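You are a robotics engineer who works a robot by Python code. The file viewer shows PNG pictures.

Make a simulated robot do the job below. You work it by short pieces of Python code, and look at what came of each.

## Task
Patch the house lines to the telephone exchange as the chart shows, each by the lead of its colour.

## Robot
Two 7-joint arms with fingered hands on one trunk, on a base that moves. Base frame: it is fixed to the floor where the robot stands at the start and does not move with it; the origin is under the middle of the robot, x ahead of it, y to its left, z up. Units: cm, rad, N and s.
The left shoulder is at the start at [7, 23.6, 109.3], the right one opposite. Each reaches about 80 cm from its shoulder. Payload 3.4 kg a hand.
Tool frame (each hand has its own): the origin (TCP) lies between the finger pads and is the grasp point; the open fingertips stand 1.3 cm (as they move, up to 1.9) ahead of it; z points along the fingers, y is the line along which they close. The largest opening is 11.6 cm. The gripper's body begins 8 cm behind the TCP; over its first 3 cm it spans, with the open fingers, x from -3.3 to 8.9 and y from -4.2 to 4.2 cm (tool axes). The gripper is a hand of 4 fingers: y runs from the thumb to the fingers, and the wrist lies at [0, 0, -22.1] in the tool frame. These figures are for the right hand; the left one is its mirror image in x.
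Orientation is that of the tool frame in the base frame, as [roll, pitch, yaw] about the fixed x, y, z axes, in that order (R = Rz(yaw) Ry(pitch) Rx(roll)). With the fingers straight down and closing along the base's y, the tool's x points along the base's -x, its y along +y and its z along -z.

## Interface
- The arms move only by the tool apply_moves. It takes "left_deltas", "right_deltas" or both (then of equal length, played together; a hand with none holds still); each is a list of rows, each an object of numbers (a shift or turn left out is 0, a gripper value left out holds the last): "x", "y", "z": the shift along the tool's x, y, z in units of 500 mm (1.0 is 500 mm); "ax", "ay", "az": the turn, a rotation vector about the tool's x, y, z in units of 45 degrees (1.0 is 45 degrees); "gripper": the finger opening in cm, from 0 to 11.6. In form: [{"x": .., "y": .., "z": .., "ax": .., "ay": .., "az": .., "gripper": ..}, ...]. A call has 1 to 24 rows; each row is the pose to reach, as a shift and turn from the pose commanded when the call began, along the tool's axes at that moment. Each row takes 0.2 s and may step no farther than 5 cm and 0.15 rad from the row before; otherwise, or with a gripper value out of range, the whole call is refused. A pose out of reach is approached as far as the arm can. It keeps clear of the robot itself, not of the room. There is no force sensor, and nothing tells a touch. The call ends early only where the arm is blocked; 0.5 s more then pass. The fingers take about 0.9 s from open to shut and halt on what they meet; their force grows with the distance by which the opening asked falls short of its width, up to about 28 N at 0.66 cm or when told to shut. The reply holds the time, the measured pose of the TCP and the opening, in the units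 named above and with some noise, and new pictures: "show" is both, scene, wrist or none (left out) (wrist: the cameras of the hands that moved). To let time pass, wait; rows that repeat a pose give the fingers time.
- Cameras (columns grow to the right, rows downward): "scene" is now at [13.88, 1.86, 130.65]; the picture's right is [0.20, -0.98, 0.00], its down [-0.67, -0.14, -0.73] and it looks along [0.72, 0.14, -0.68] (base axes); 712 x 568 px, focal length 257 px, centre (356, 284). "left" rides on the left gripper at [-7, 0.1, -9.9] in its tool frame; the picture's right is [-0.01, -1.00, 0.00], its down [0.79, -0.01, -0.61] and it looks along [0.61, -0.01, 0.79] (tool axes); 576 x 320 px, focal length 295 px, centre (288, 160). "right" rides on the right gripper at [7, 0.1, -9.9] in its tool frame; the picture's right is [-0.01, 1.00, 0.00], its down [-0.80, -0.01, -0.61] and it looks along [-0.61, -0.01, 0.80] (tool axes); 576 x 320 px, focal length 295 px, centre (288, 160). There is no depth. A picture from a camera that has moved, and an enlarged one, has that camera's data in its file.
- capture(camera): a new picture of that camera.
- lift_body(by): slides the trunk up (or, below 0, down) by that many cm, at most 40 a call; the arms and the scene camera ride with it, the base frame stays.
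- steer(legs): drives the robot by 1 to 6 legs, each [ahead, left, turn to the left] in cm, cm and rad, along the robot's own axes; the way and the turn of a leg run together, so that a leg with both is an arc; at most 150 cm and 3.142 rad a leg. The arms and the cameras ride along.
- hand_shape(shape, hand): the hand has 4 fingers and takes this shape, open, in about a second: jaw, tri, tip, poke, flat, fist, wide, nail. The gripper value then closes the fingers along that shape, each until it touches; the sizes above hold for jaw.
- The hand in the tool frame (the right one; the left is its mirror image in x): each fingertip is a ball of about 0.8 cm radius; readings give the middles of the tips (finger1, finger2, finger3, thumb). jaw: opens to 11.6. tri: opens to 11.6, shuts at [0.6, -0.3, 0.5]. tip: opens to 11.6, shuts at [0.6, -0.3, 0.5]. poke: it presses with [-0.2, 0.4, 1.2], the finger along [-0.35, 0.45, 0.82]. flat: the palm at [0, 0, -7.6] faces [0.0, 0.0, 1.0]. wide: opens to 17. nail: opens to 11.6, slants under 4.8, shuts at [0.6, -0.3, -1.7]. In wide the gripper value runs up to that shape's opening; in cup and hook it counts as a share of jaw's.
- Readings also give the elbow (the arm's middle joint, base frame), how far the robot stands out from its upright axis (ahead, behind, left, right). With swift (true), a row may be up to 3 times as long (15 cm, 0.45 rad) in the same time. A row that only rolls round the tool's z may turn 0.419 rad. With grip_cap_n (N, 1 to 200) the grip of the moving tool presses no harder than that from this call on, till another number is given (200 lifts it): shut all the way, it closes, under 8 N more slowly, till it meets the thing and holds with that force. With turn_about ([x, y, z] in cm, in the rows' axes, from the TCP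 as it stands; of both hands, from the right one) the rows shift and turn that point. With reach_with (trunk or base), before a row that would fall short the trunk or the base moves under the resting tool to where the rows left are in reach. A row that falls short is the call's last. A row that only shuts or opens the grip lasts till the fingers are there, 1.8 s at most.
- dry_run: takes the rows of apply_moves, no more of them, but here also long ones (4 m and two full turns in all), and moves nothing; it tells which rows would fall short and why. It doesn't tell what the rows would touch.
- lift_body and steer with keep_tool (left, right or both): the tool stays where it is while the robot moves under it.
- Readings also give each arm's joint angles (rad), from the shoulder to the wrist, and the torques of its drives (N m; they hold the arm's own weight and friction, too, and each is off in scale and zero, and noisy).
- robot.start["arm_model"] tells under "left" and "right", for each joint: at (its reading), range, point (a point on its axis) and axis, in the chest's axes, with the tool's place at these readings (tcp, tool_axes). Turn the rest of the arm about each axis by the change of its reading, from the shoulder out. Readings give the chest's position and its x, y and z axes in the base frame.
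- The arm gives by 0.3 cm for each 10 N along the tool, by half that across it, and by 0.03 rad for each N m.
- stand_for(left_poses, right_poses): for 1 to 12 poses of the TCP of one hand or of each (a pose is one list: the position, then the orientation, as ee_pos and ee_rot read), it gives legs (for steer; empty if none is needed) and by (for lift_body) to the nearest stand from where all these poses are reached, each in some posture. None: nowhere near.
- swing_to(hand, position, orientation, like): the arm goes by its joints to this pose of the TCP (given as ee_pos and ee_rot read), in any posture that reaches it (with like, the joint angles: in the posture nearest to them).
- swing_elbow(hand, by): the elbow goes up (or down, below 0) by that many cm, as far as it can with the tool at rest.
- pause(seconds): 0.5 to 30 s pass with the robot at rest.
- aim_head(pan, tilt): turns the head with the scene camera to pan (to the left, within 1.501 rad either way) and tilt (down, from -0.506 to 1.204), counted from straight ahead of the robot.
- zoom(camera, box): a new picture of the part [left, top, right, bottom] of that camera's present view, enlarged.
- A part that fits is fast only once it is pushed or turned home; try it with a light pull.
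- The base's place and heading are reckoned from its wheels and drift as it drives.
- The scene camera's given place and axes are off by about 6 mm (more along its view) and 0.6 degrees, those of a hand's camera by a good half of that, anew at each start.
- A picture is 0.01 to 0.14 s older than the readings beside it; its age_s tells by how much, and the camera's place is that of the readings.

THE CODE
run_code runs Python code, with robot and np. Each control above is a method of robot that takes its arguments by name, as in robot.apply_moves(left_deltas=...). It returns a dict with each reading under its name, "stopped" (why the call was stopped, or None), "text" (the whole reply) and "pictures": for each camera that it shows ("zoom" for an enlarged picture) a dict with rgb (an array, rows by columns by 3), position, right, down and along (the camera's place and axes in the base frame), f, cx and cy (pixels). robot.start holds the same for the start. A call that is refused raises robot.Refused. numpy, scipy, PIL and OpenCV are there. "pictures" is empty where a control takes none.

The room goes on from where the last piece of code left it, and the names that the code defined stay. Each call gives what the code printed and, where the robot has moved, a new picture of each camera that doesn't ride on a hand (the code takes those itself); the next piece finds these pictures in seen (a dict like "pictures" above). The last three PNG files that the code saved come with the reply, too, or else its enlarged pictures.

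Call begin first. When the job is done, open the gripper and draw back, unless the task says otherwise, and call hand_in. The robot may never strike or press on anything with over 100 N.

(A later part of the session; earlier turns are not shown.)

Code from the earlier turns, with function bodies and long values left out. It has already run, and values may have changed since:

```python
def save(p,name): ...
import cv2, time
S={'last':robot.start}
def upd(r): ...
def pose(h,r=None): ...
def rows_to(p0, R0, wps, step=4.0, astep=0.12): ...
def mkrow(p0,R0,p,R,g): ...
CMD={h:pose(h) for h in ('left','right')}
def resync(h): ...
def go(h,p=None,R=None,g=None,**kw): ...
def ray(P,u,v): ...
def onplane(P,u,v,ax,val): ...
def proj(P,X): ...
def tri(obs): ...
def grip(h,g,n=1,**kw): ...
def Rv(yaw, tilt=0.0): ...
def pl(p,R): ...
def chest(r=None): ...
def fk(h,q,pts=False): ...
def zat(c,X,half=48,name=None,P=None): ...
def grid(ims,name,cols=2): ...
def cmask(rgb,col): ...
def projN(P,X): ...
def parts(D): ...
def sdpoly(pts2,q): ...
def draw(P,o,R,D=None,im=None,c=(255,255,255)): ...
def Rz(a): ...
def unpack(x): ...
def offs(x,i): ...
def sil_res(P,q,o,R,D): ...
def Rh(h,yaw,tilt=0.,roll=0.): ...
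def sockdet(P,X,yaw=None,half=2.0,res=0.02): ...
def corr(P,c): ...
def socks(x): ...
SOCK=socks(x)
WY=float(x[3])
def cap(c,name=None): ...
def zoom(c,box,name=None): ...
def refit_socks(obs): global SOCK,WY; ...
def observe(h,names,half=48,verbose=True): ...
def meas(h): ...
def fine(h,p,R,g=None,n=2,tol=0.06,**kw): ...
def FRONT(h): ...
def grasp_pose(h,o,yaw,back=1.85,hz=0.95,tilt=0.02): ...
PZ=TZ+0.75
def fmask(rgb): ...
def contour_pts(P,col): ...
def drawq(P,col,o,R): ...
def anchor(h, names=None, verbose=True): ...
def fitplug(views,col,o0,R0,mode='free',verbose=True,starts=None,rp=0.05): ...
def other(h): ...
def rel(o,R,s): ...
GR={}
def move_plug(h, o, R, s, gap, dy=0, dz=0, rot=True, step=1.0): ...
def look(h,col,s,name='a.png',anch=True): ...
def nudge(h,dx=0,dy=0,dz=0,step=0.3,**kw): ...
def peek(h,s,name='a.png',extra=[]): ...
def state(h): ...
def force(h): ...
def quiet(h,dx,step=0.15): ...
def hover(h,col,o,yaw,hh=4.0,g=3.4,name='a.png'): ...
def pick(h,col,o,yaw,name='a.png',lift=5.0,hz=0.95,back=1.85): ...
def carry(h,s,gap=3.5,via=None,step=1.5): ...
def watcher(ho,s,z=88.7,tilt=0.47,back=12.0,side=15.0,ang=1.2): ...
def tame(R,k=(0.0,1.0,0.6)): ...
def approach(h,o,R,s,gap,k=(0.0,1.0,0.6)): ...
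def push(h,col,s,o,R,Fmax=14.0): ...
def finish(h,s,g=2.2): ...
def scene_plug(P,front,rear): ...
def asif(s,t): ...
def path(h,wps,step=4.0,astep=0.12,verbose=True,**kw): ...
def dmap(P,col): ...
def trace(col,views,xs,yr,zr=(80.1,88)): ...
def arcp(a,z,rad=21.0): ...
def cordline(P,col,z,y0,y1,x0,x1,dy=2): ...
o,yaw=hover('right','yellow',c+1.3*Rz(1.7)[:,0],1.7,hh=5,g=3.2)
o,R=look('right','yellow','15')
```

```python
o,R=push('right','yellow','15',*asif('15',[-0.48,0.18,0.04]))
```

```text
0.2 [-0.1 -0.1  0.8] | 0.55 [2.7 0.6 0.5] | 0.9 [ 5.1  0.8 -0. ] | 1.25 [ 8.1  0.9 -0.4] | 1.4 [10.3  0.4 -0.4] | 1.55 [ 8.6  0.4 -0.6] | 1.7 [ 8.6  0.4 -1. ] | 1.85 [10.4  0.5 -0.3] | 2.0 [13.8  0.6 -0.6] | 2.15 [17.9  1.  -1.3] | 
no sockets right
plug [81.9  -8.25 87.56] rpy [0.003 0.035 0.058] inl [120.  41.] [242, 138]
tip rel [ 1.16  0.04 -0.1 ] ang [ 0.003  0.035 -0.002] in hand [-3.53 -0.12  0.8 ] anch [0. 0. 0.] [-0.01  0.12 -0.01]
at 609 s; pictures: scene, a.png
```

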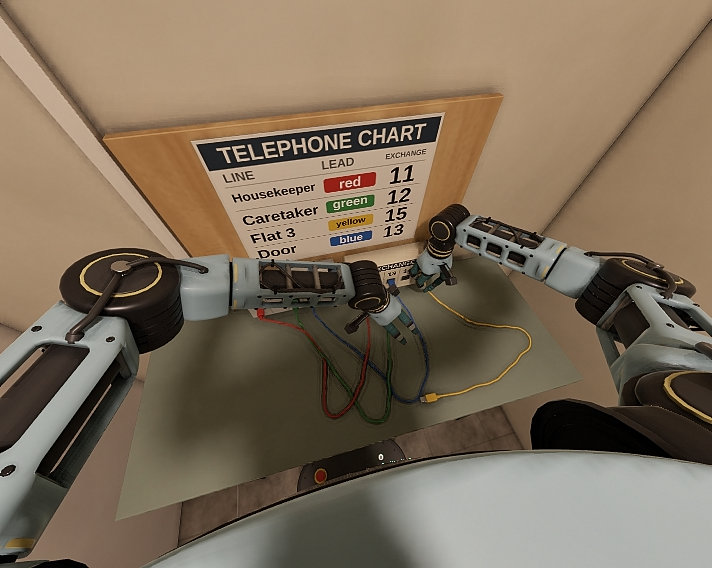

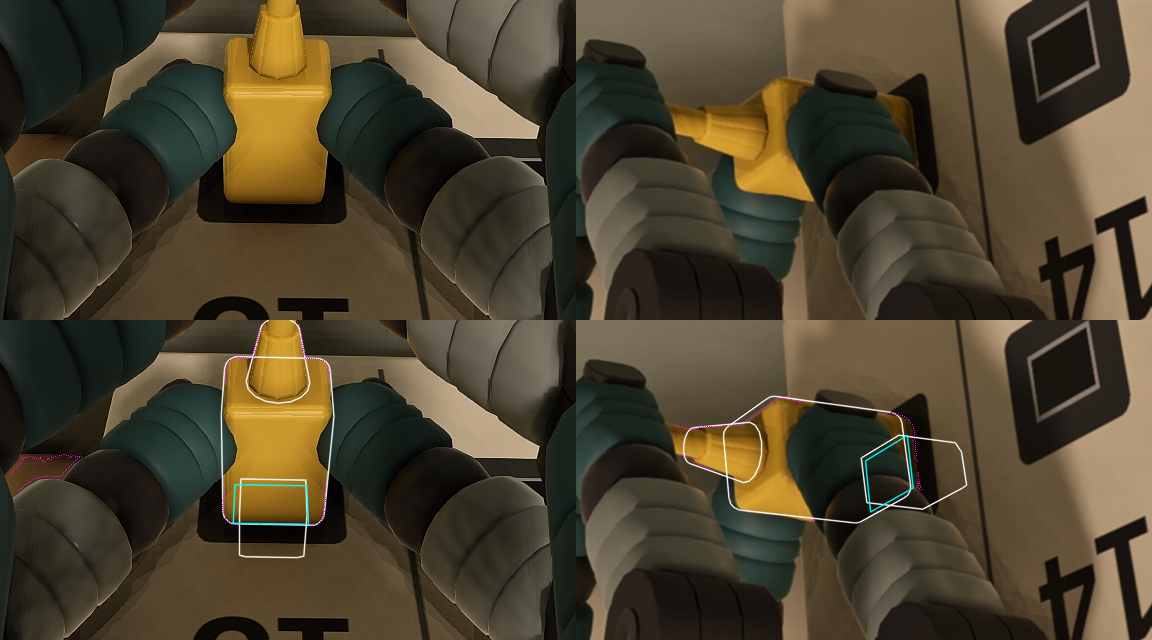

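```python
finish('right','15')
path('left',[([66,10,97],Rh('left',-1.0,0.3),None),([64,45,108],Rh('left',-0.6,0.1),None)],step=3)
go('right',[62,-6,95],Rh('right',0.9),g=3.2,step=2.5)
Ps=cap('scene'); Zs=zat('scene',[51,-3,80],half=60,P=Ps,name='b.png')
m=cmask(Zs['rgb'],'yellow').astype(np.uint8); m=cv2.morphologyEx(m,cv2.MORPH_OPEN,np.ones((21,21),np.uint8))
n,lab,st,cen=cv2.connectedComponentsWithStats(m); cs=[onplane(Zs,*c,2,PZ+0.2) for c in cen[1:]]; print(cs)
```

```text
[11.6  1.6 -1.6] [ 8.7  1.7 -1.4] [ 5.7  2.3 -0.9] [ 2.6  1.5 -0.6] [-0.6  1.6 -0. ] [-3.1  2.   0. ] | reseat [13.5  1.4 -0.2] [ 1.   2.3 -0.1]
2.3 [[1.83, 1.83, 0.43], [-1.95, 1.91, 0.38], [-1.94, -1.89, 0.41], [1.86, -1.92, 0.35]]
right at [73.49 -8.72 94.  ] err [-0.21  0.07  0.18] [0.01  0.001 0.002] w 2.28 t 619.0
left at [ 63.99  44.98 108.01] err [-0.01 -0.02  0.01] [-0.002 -0.004 -0.002] w 11.54 t 622.8
right at [61.89 -6.13 95.12] err [-0.11 -0.13  0.12] [0.01  0.001 0.006] w 3.23 t 624.9
[array([49.56320726, -1.77792506, 81.05      ])]
at 625 s; pictures: scene, a.png, b.png
```

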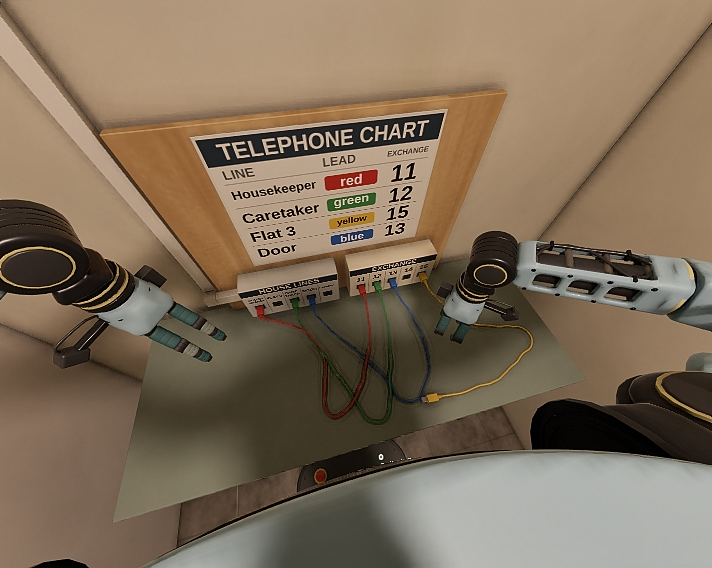

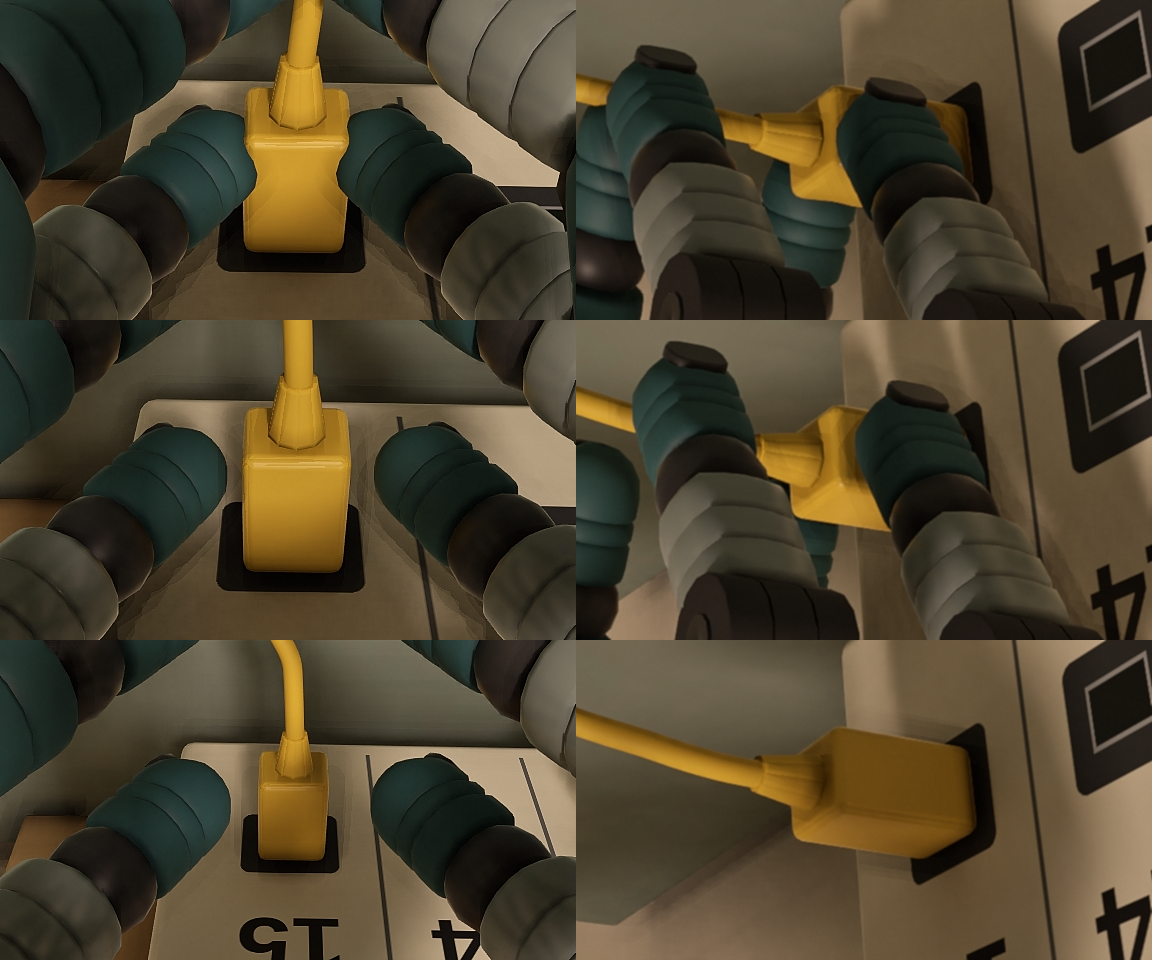

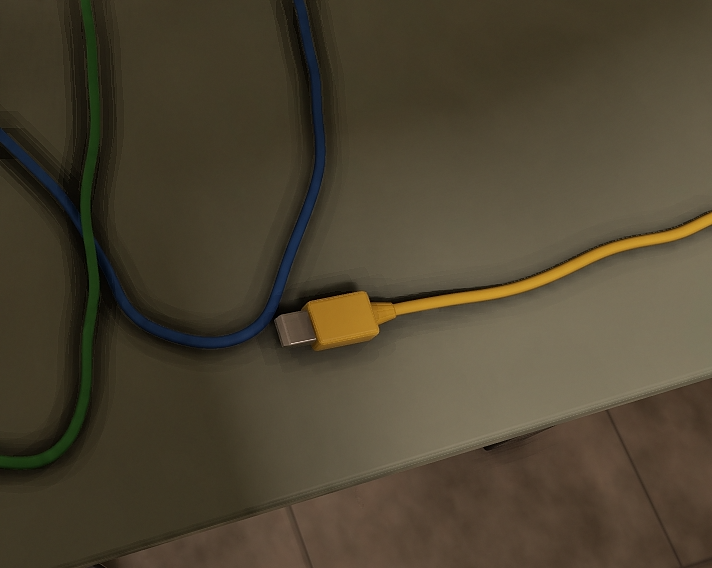

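```python
r=upd(robot.lift_body(by=4)); print(r['chest position'])
for h in CMD: resync(h)
c=cs[0]+[0.2,0.45,0]; o=c+1.3*Rz(1.55)[:,0]
p,R=grasp_pose('right',o,1.55)
p0,R0=CMD['right']
wps=[(np.array([57,-5,88.]),R,None),(p+[0,0,4],R,None),(p,R,None)]
print(robot.dry_run(right_deltas=[mkrow(p0,R0,*w) for w in wps])['text'])
```

```text
[27.22, 20.23, 131.87]
every row is in reach
right fingertips at the last pose, as now bent (base frame): [[47.3, -5.8, 80.8], [47.3, -2.0, 81.0], [52.1, -2.1, 80.9], [52.1, -5.9, 80.8]]
at 626 s; pictures: scene
```

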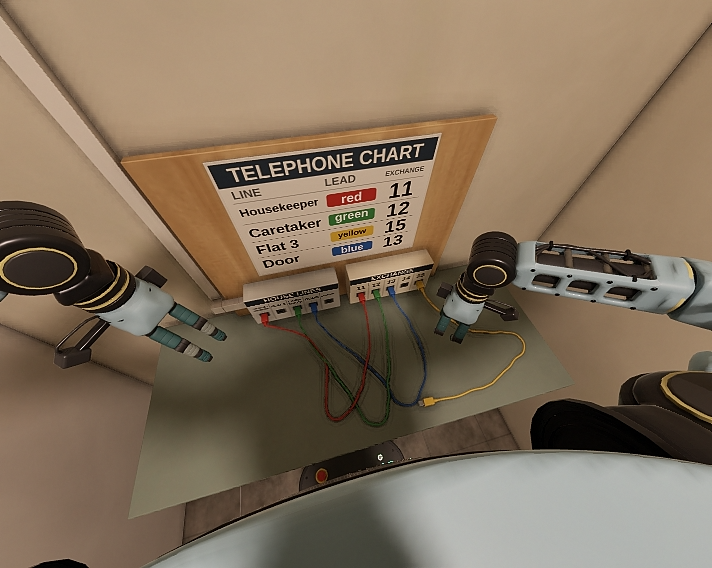

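```python
go('right',[57,-5,88.],R,step=2.5)
o,yaw=hover('right','yellow',o,1.55,hh=4,g=3.2); print(S['last']['right_elbow'])
```

```text
right at [57.14 -4.97 87.71] err [ 0.14  0.03 -0.29] [ 0.001 -0.001 -0.001] w 3.24 t 628.6
right at [49.74 -3.92 85.42] err [ 0.03 -0.13 -0.04] [-0.002  0.    -0.004] w 3.24 t 629.9
plug [50.06 -0.01 80.85] rpy [0.    0.    1.561] inl [191.] [304]
[0.48, 1.344, -1.525, 2.328, 0.607, -1.058, -1.813]
[41.41, -28.79, 124.11]
at 630 s; pictures: scene, a.png
```

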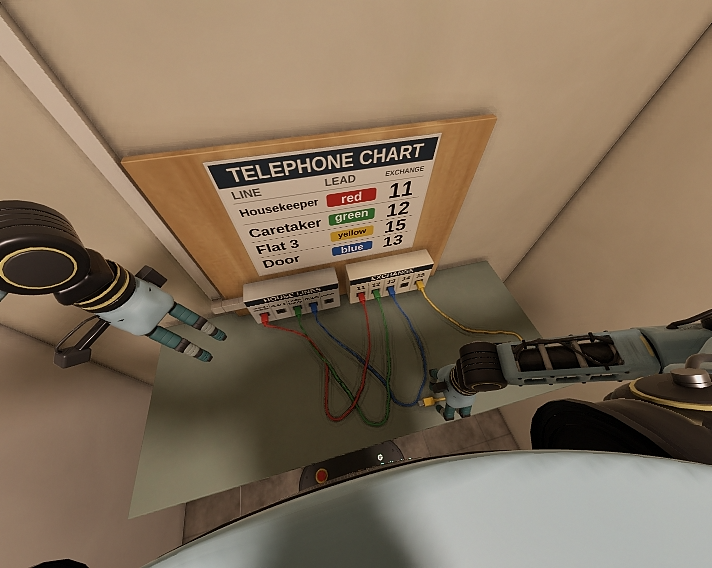

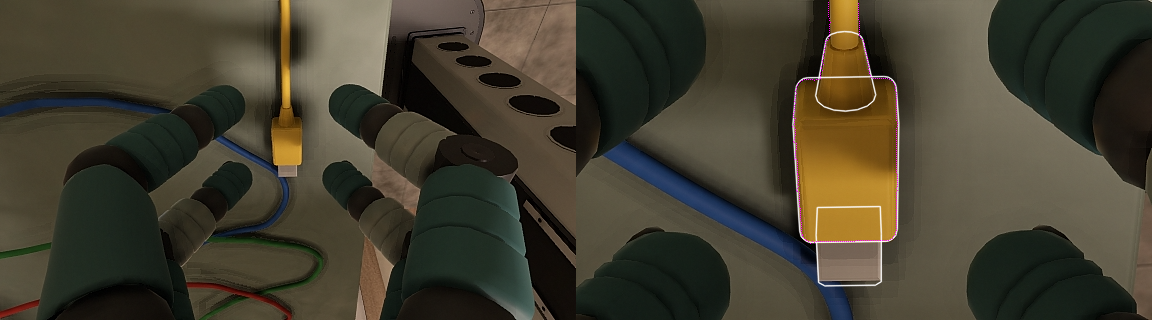

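```python
pick('right','yellow',o,yaw,lift=4,hz=1.0)
path('right',[([54,-2,89],Rh('right',1.45,0.02),None),([60,10,91],Rh('right',1.1,0.02),None)],step=1.0,astep=0.08); print(S['last']['right_joint angles'])
```

```text
bias [ 0.03 -0.15 -0.06]
down [ 0.05  0.02 -0.14]
0.0 [[1.91, 0.82, 0.56], [-1.86, 1.37, 0.44], [-1.87, -1.35, 0.45], [1.85, -0.49, 0.53]]
right at [50.05 -3.69 85.65] err [ 0.06 -0.08  0.08] [-0.003 -0.001 -0.007] w 0.0 t 638.0
right at [59.92 10.05 90.95] err [-0.08  0.05 -0.05] [-0.002 -0.003 -0.002] w 0.0 t 642.5
[0.696, 0.792, -1.339, 2.136, 0.838, -1.513, -1.319]
at 643 s; pictures: scene, a.png
```

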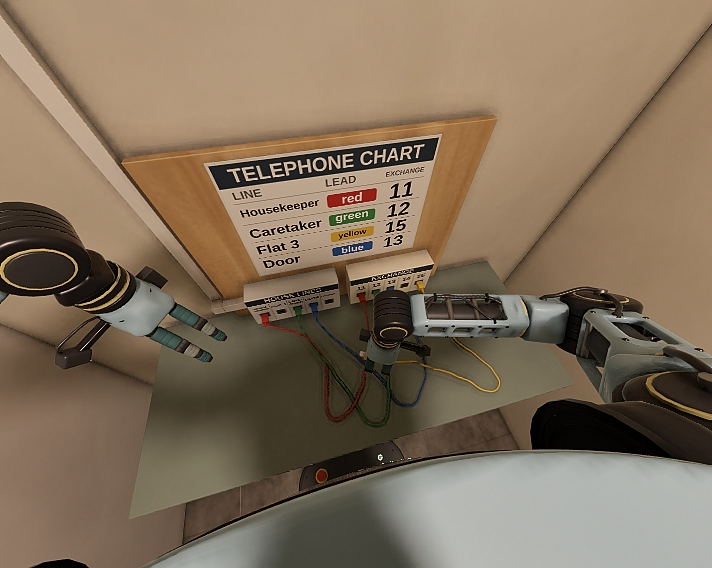

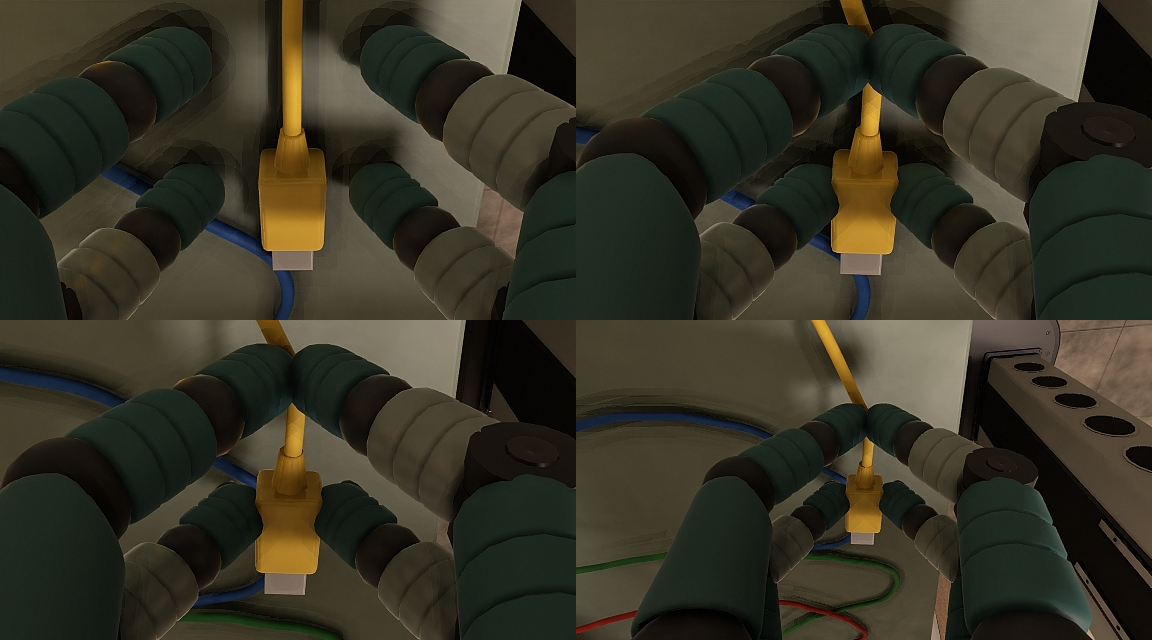

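```python
go('right',[64,20,91],Rh('right',0.75,0.02),step=1.0,astep=0.08)
r=upd(robot.lift_body(by=-17,keep_tool='right')); print(r['chest position'],r['stopped'],r['right_ee_pos'],r['left_ee_pos'],r['right_joint angles'],r['right_elbow'])
for h in CMD: resync(h)
robot.aim_head(pan=0.15,tilt=0.85)
og,Rg=GR['right']; Rf=Rz(WY)@Rg.T; pf=SOCK['f3']-Rf@og
p0,R0=CMD['right']
wps=[(np.array([68,32,91.]),Rh('right',0.2,0.02),None),(pf-Rz(WY)[:,0]*4.3,Rf,None),(pf+Rz(WY)[:,0]*1.0,Rf,None)]
print(robot.dry_run(right_deltas=[mkrow(p0,R0,*w) for w in wps])['text'])
```

```text
right at [63.99 19.85 90.97] err [-0.01 -0.15 -0.03] [ 0.002  0.    -0.001] w 0.0 t 645.9
[27.21, 20.37, 115.28] None [64.0, 19.8, 91.0] [63.99, 44.97, 94.94] [0.949, 0.335, -1.061, 2.012, 1.093, -2.014, -0.846] [58.35, -7.9, 100.84]
every row is in reach
right fingertips at the last pose, as now bent (base frame): [[74.9, 33.9, 87.6], [78.6, 34.7, 87.8], [78.8, 32.1, 87.8], [75.0, 32.6, 87.6]]
at 650 s; pictures: scene
```

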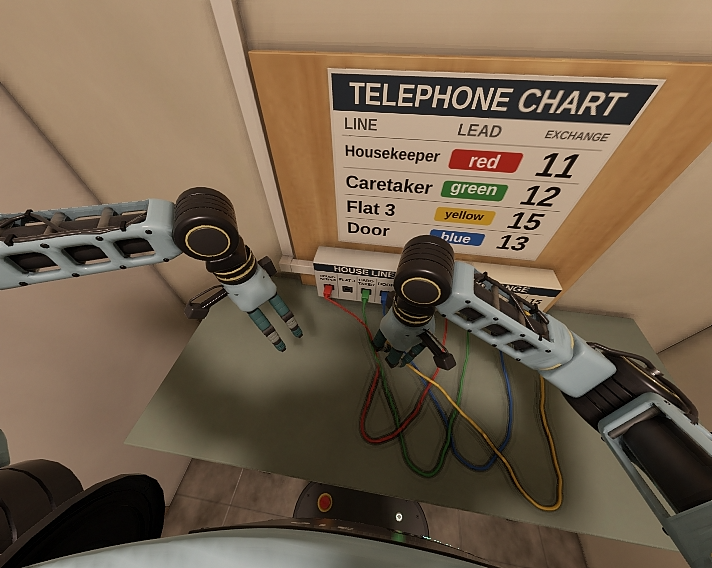

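```python
go('left',[62,56,98],Rh('left',-0.8,0.2))
r=upd(robot.swing_elbow(hand='right',by=14)); print(r['right_joint angles'],r['right_elbow'],r['right_ee_pos'],r['stopped'])
resync('right')
Z0=zoom('right',[188,70,388,250])
go('right',[68.5,32,91.],Rh('right',0.2,0.02),step=1.0,astep=0.06); print(S['last']['right_joint angles'],S['last']['right_elbow'])
grid([Z0,cap('right')],'a.png')
```

```text
left at [62.1  55.93 98.02] err [ 0.1  -0.07  0.02] [-0.003 -0.002 -0.001] w 11.54 t 651.4
[1.553, 0.469, -1.623, 2.011, 1.513, -1.51, -0.71] [61.74, -11.07, 114.75] [63.99, 19.72, 90.88] None
right at [68.58 31.96 91.18] err [ 0.08 -0.04  0.18] [-0.001 -0.004  0.001] w 0.0 t 656.1
[1.543, 0.002, -1.592, 1.424, 1.522, -1.539, -0.283] [62.48, 1.68, 114.2]
at 656 s; pictures: scene, a.png
```

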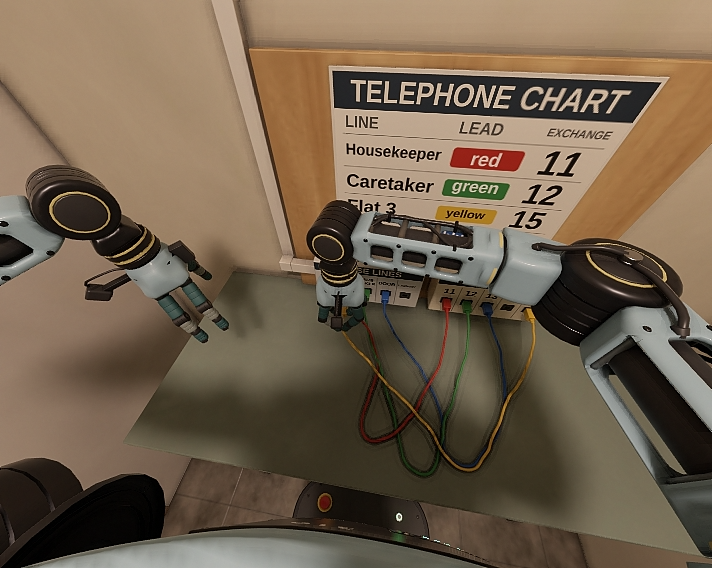

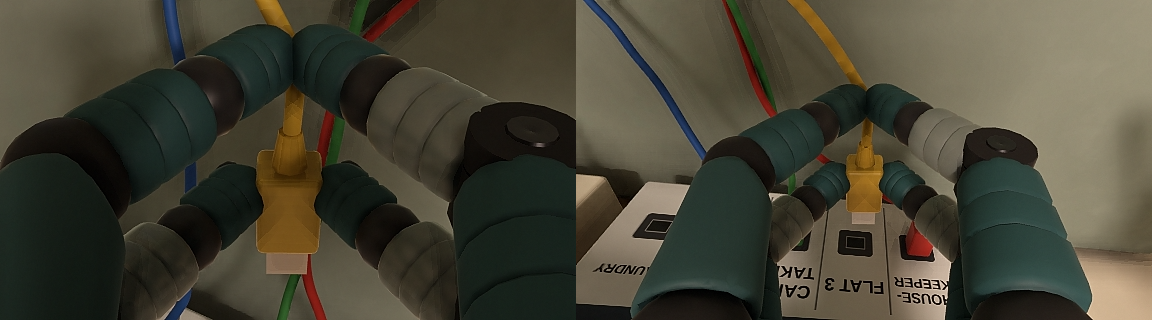

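```python
watcher('left','f3',z=91.5,tilt=0.42,back=12.5,side=15.5)
carry('right','f3',gap=3.0,step=0.7)
o,R=look('right','yellow','f3')
zat('left',SOCK['f3']-[5,0,1],half=110,name='b.png');
```

```text
left at [66.14 48.08 91.34] err [ 0.01 -0.08 -0.16] [-0.001  0.001 -0.001] w 11.54 t 658.8
right at [71.62 32.99 88.37] err [0.12 0.03 0.12] [-0.    -0.003  0.002] w 0.0 t 660.5
[1.485, -0.072, -1.625, 1.234, 1.478, -1.491, -0.257]
plug [75.27 33.09 87.75] rpy [-0.015 -0.029  0.03 ] inl [121. 110.] [169, 208]
tip rel [-2.99 -0.13  0.2 ] ang [-0.015 -0.029 -0.031] in hand [-3.65 -0.14  0.69] anch [-0.05  0.02 -0.1 ] [-0.01 -0.    0.  ]
at 661 s; pictures: scene, a.png, b.png
```

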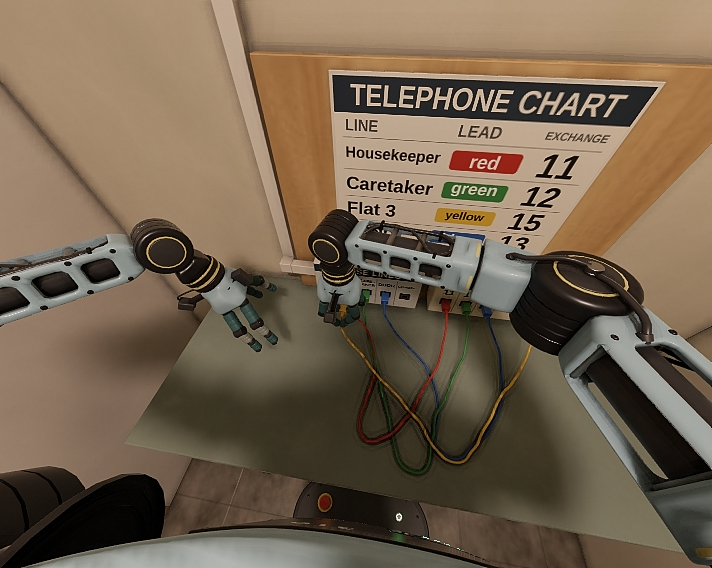

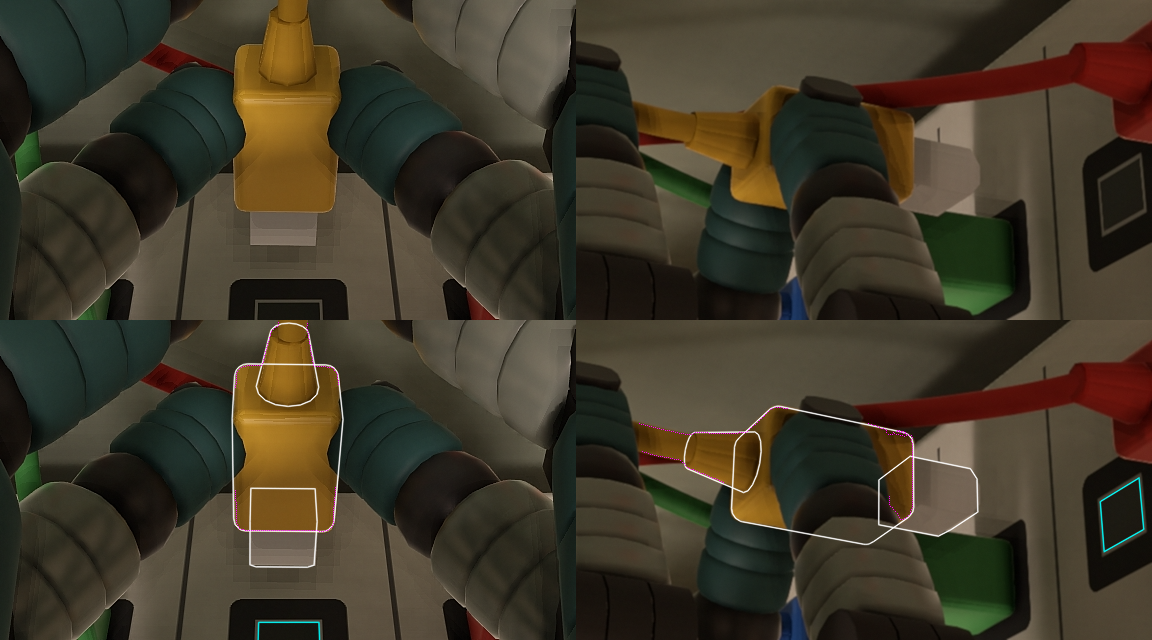

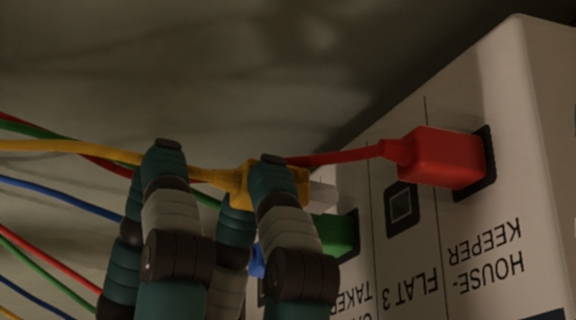

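```python
approach('right',o,R,'f3',0.5,k=(0,0.8,0.8))
o,R=look('right','yellow','f3')
```

```text
no sockets left
plug [77.77 33.37 87.57] rpy [-0.007 -0.001  0.059] inl [145.  93.] [173, 237]
tip rel [-0.48  0.03 -0.02] ang [-0.007 -0.001 -0.001] in hand [-3.76 -0.07  0.71] anch [-0.04  0.06 -0.05] [0. 0. 0.]
at 663 s; pictures: scene, a.png
```

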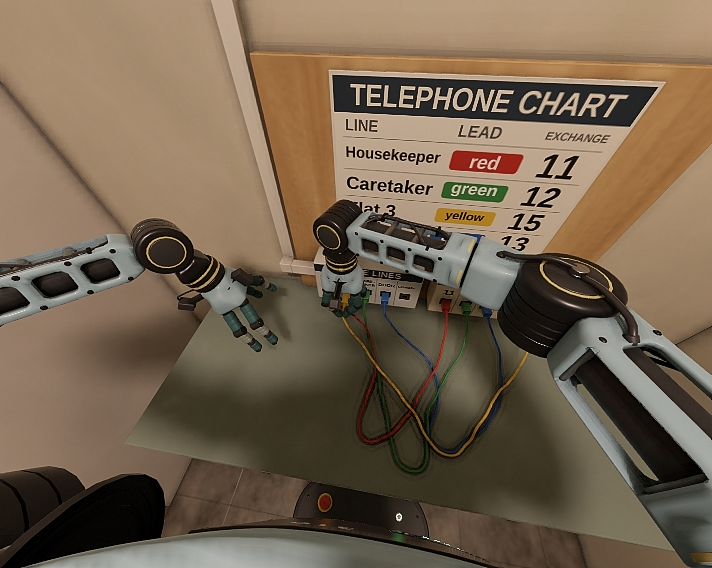

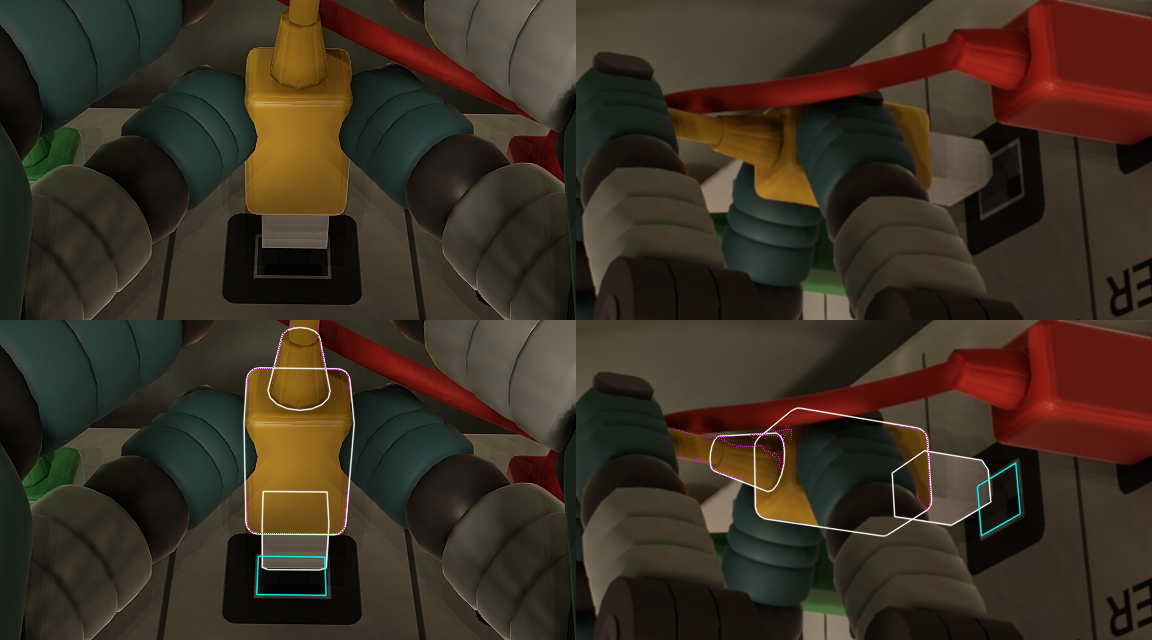

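```python
o,R=push('right','yellow','f3',*asif('f3',[-0.5,0.04,-0.06]))
```

```text
0.2 [ 0.5 -0.2 -0.9] | 0.55 [3.6 0.6 0.8] | 0.9 [ 5.4  0.9 -0.4] | 1.25 [ 9.7  1.3 -0.3] | 1.4 [11.4  1.3 -1.5] | 1.55 [9.  1.5 0.2] | 1.7 [9.  0.6 0.4] | 1.85 [12.4  0.8 -1.2] | 2.0 [15.   0.7  0.3] | 
no sockets right
no sockets left
plug [79.55 33.53 87.55] rpy [0.018 0.028 0.071] inl [94. 67.] [165, 135]
tip rel [ 1.31  0.1  -0.08] ang [0.018 0.028 0.011] in hand [-3.65 -0.05  0.74] anch [0. 0. 0.] [0. 0. 0.]
at 671 s; pictures: scene, a.png
```

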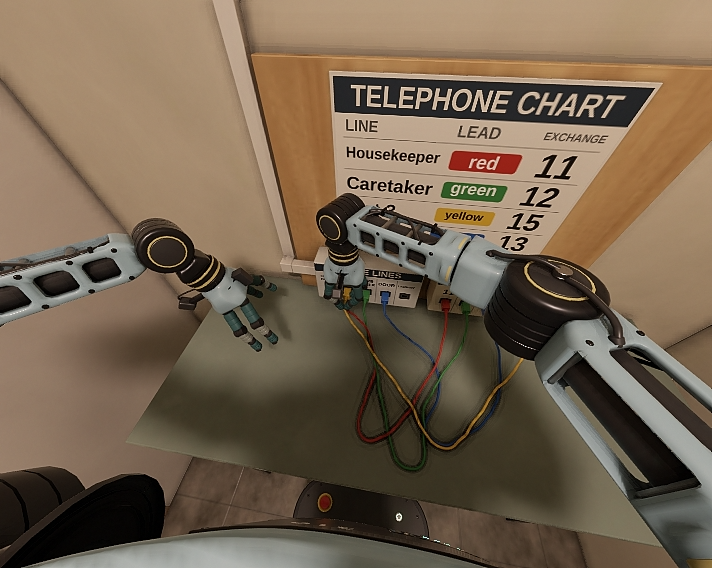

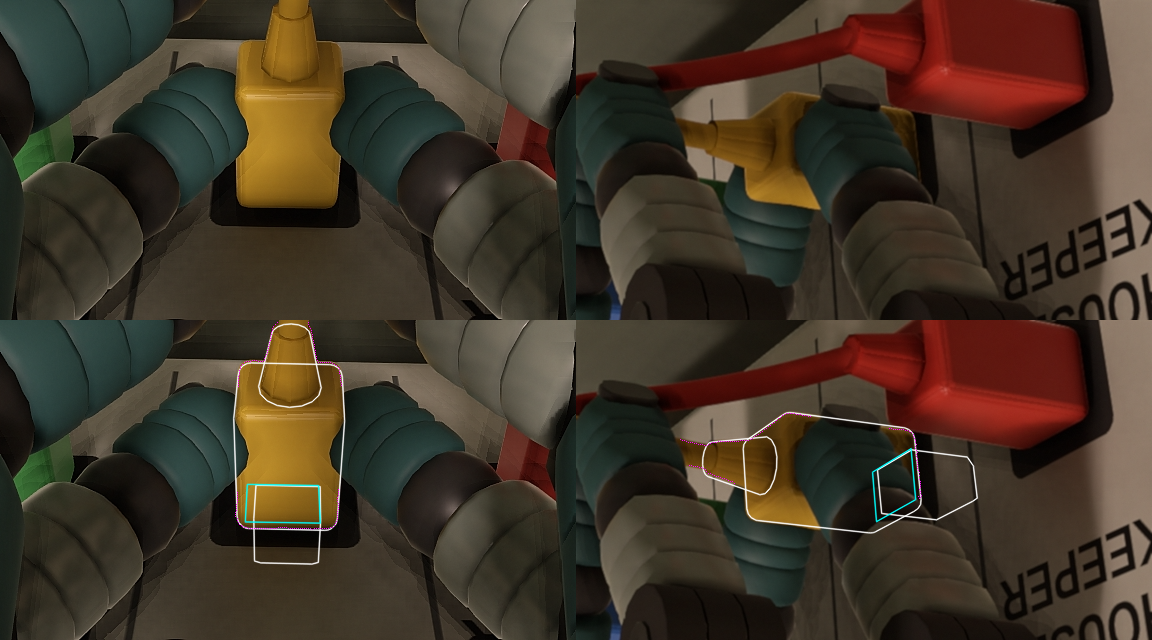

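```python
finish('right','f3')
```

```text
[8.3 1.2 0.4] [5.4 0.9 0.5] [2.3 0.2 0.7] [-3.6 -1.9  0.9] | reseat [10.7  0.3  0.4] [2.5 0.  0.8]
2.35 [[1.92, 2.02, 0.47], [-1.88, 2.06, 0.53], [-1.87, -1.99, 0.53], [1.86, -1.94, 0.5]]
right at [71.36 33.03 93.76] err [0.07 0.11 0.04] [ 0.002 -0.007  0.001] w 2.36 t 679.9
at 680 s; pictures: scene, a.png
```

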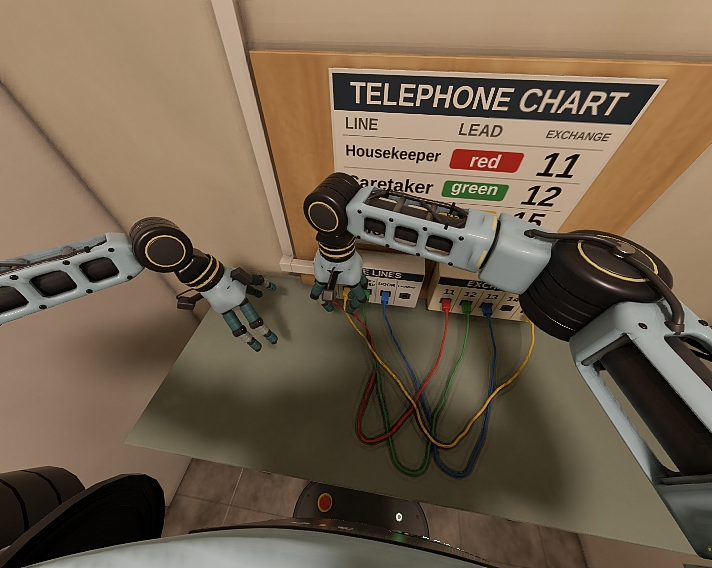

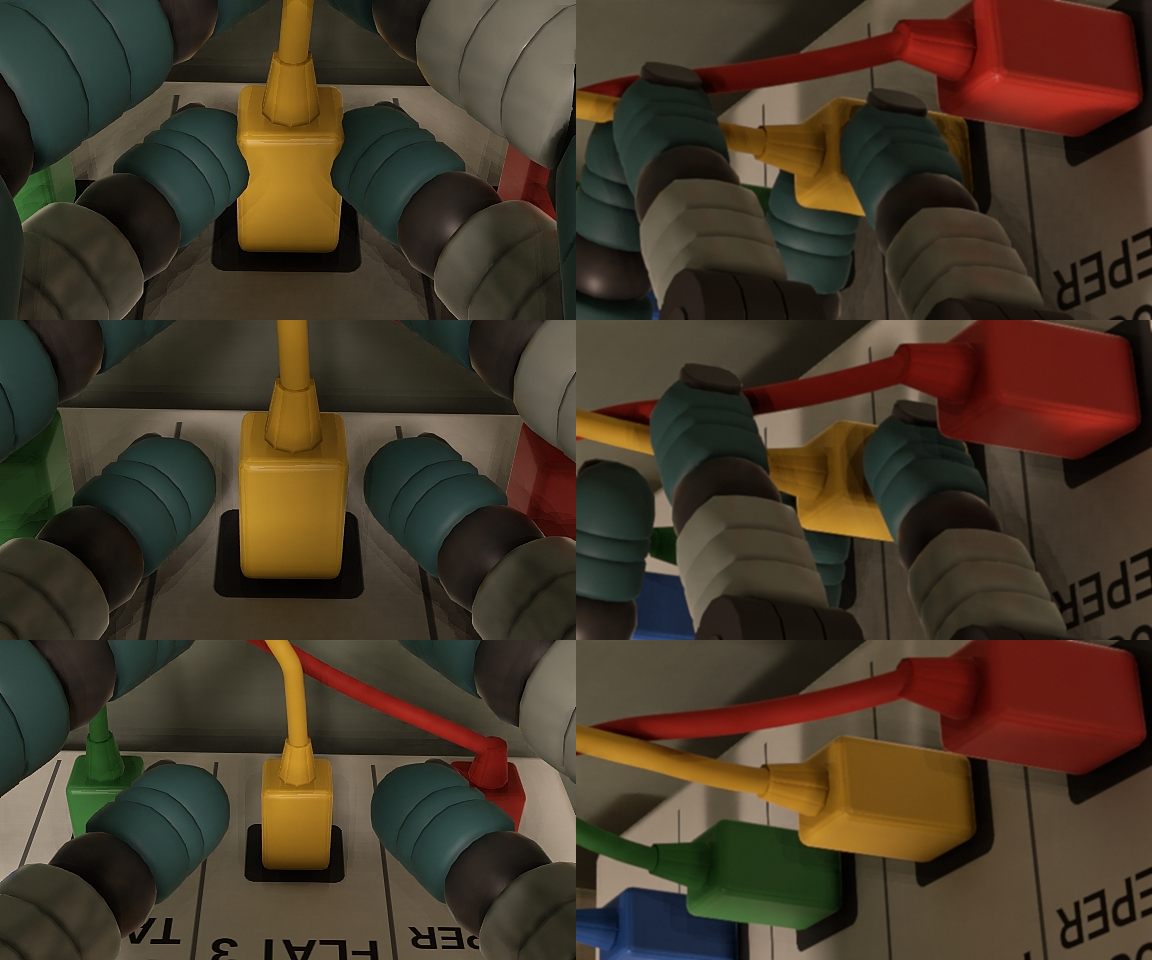

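```python
go('left',[58,58,100],Rh('left',-0.3))
ims=[]; N=Rz(WY)[:,0]
colof=dict(hk='red',f3='yellow',ct='green',door='blue'); colof.update({'11':'red','12':'green','13':'blue','15':'yellow'})
go('right',CMD['right'][0]-N*1.5+[0,0,1.5],Rh('right',WY),g=7)
for s in ['hk','f3','ct','door','11','12','13','15']:
    go('right',SOCK[s]-N*9.5+[0,0,7.5],Rh('right',WY),step=2.5,verbose=False); meas('right')
    Z=zat('right',SOCK[s]-N*0.6+[0,0,0.9],half=75); ims.append(Z)
    o,R=fitplug([Z],colof[s],SOCK[s],Rz(WY),'table',verbose=False); print(s,(Rz(WY).T@(o-SOCK[s])).round(2))
grid([i['rgb'][::-1,::-1][:,100:476] for i in ims],'a.png',4)
```

```text
left at [57.93 58.   99.99] err [-0.07  0.   -0.01] [-0.005 -0.002  0.001] w 11.54 t 682.1
right at [69.78 32.78 95.26] err [-0.01 -0.05  0.04] [ 0.001 -0.002 -0.001] w 6.84 t 682.8
hk [-0.04  0.13  0.  ]
f3 [-0.11  0.09  0.  ]
ct [-0.03  0.13  0.  ]
door [0.08 0.17 0.  ]
11 [-0.02  0.07  0.  ]
12 [0.04 0.08 0.  ]
13 [-0.04  0.11  0.  ]
15 [0.07 0.03 0.  ]
at 697 s; pictures: scene, a.png
```

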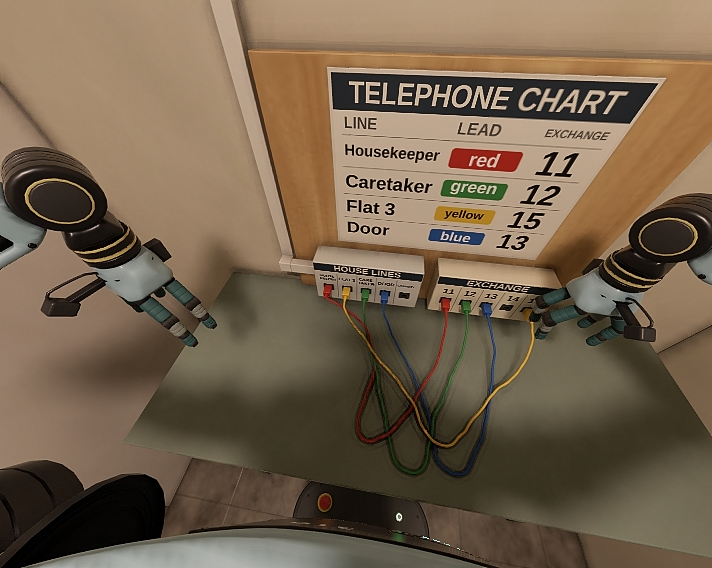

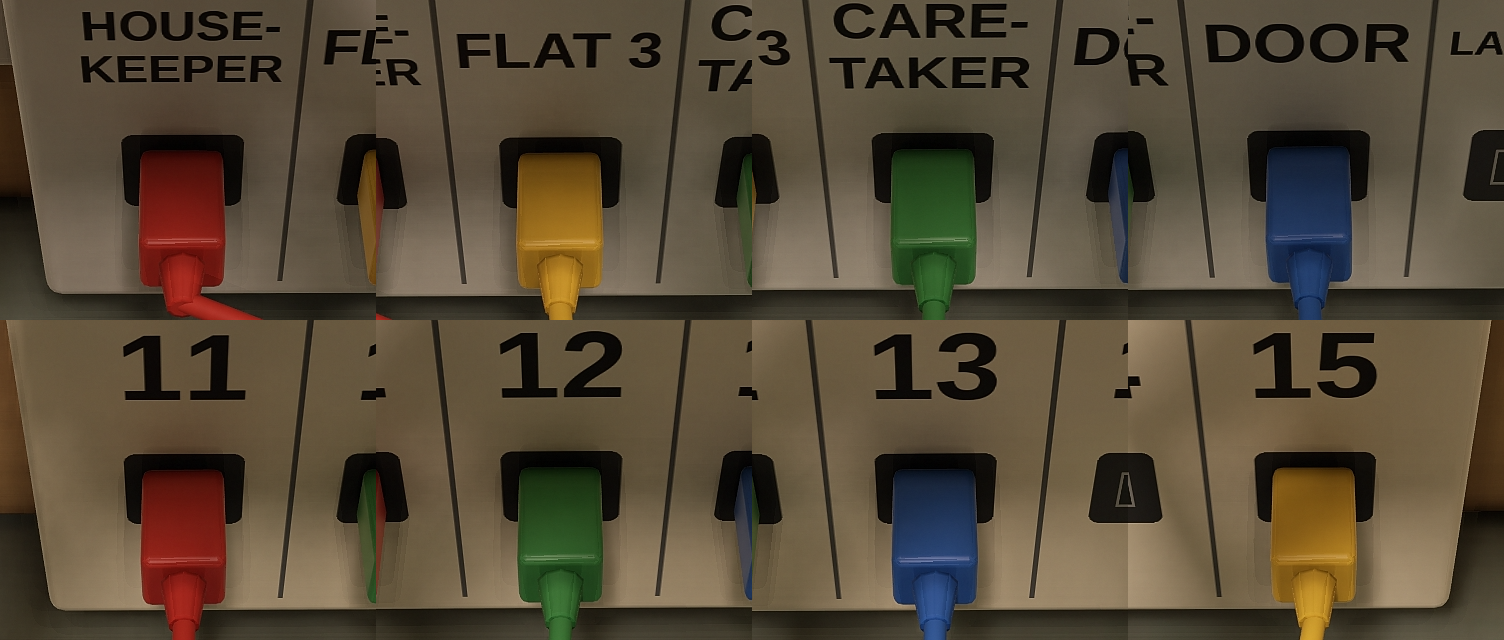

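```python
go('right',[64,-20,103],Rh('right',0.06),g=11.6,step=2.5)
go('left',[58,52,103],Rh('left',0.06),g=11.6,step=2.5)
robot.pause(seconds=3)
r=upd(robot.aim_head(pan=0.0,tilt=0.72))
Ps=cap('scene'); zat('scene',[76,14,92],half=215,P=Ps,name='a.png'); print(r['left_gripper_width'],r['right_gripper_width'])
```

```text
right at [ 63.89 -20.01 103.  ] err [-0.11 -0.01  0.  ] [ 0.002 -0.002  0.001] w 11.59 t 698.7
left at [ 57.87  51.73 102.91] err [-0.13 -0.27 -0.09] [0.003 0.001 0.003] w 11.54 t 700.3
11.54 11.59
at 704 s; pictures: scene, a.png
```

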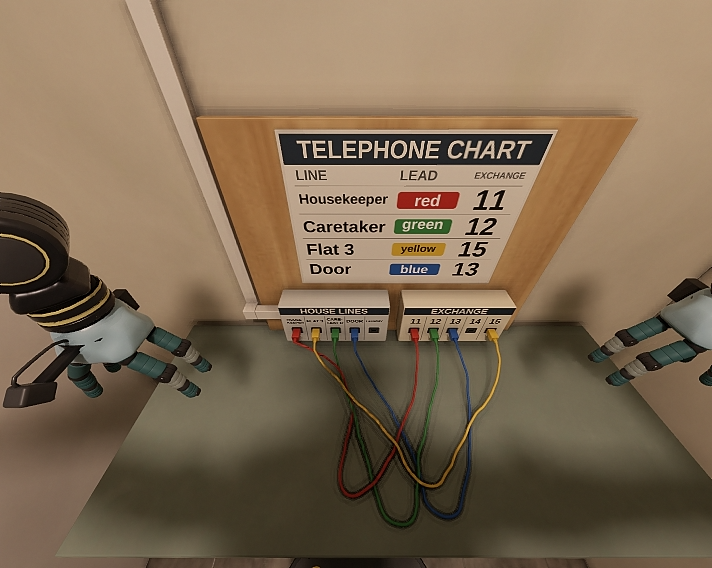

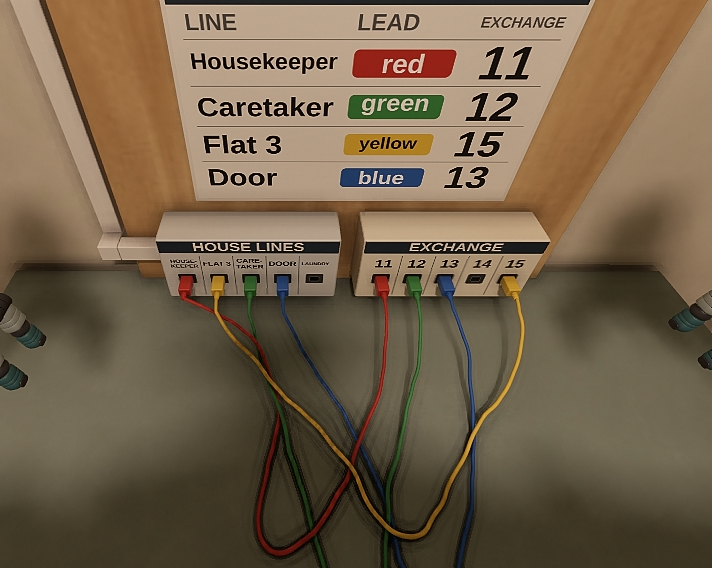

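Request:
hand_in()

```text
Handed in.
```

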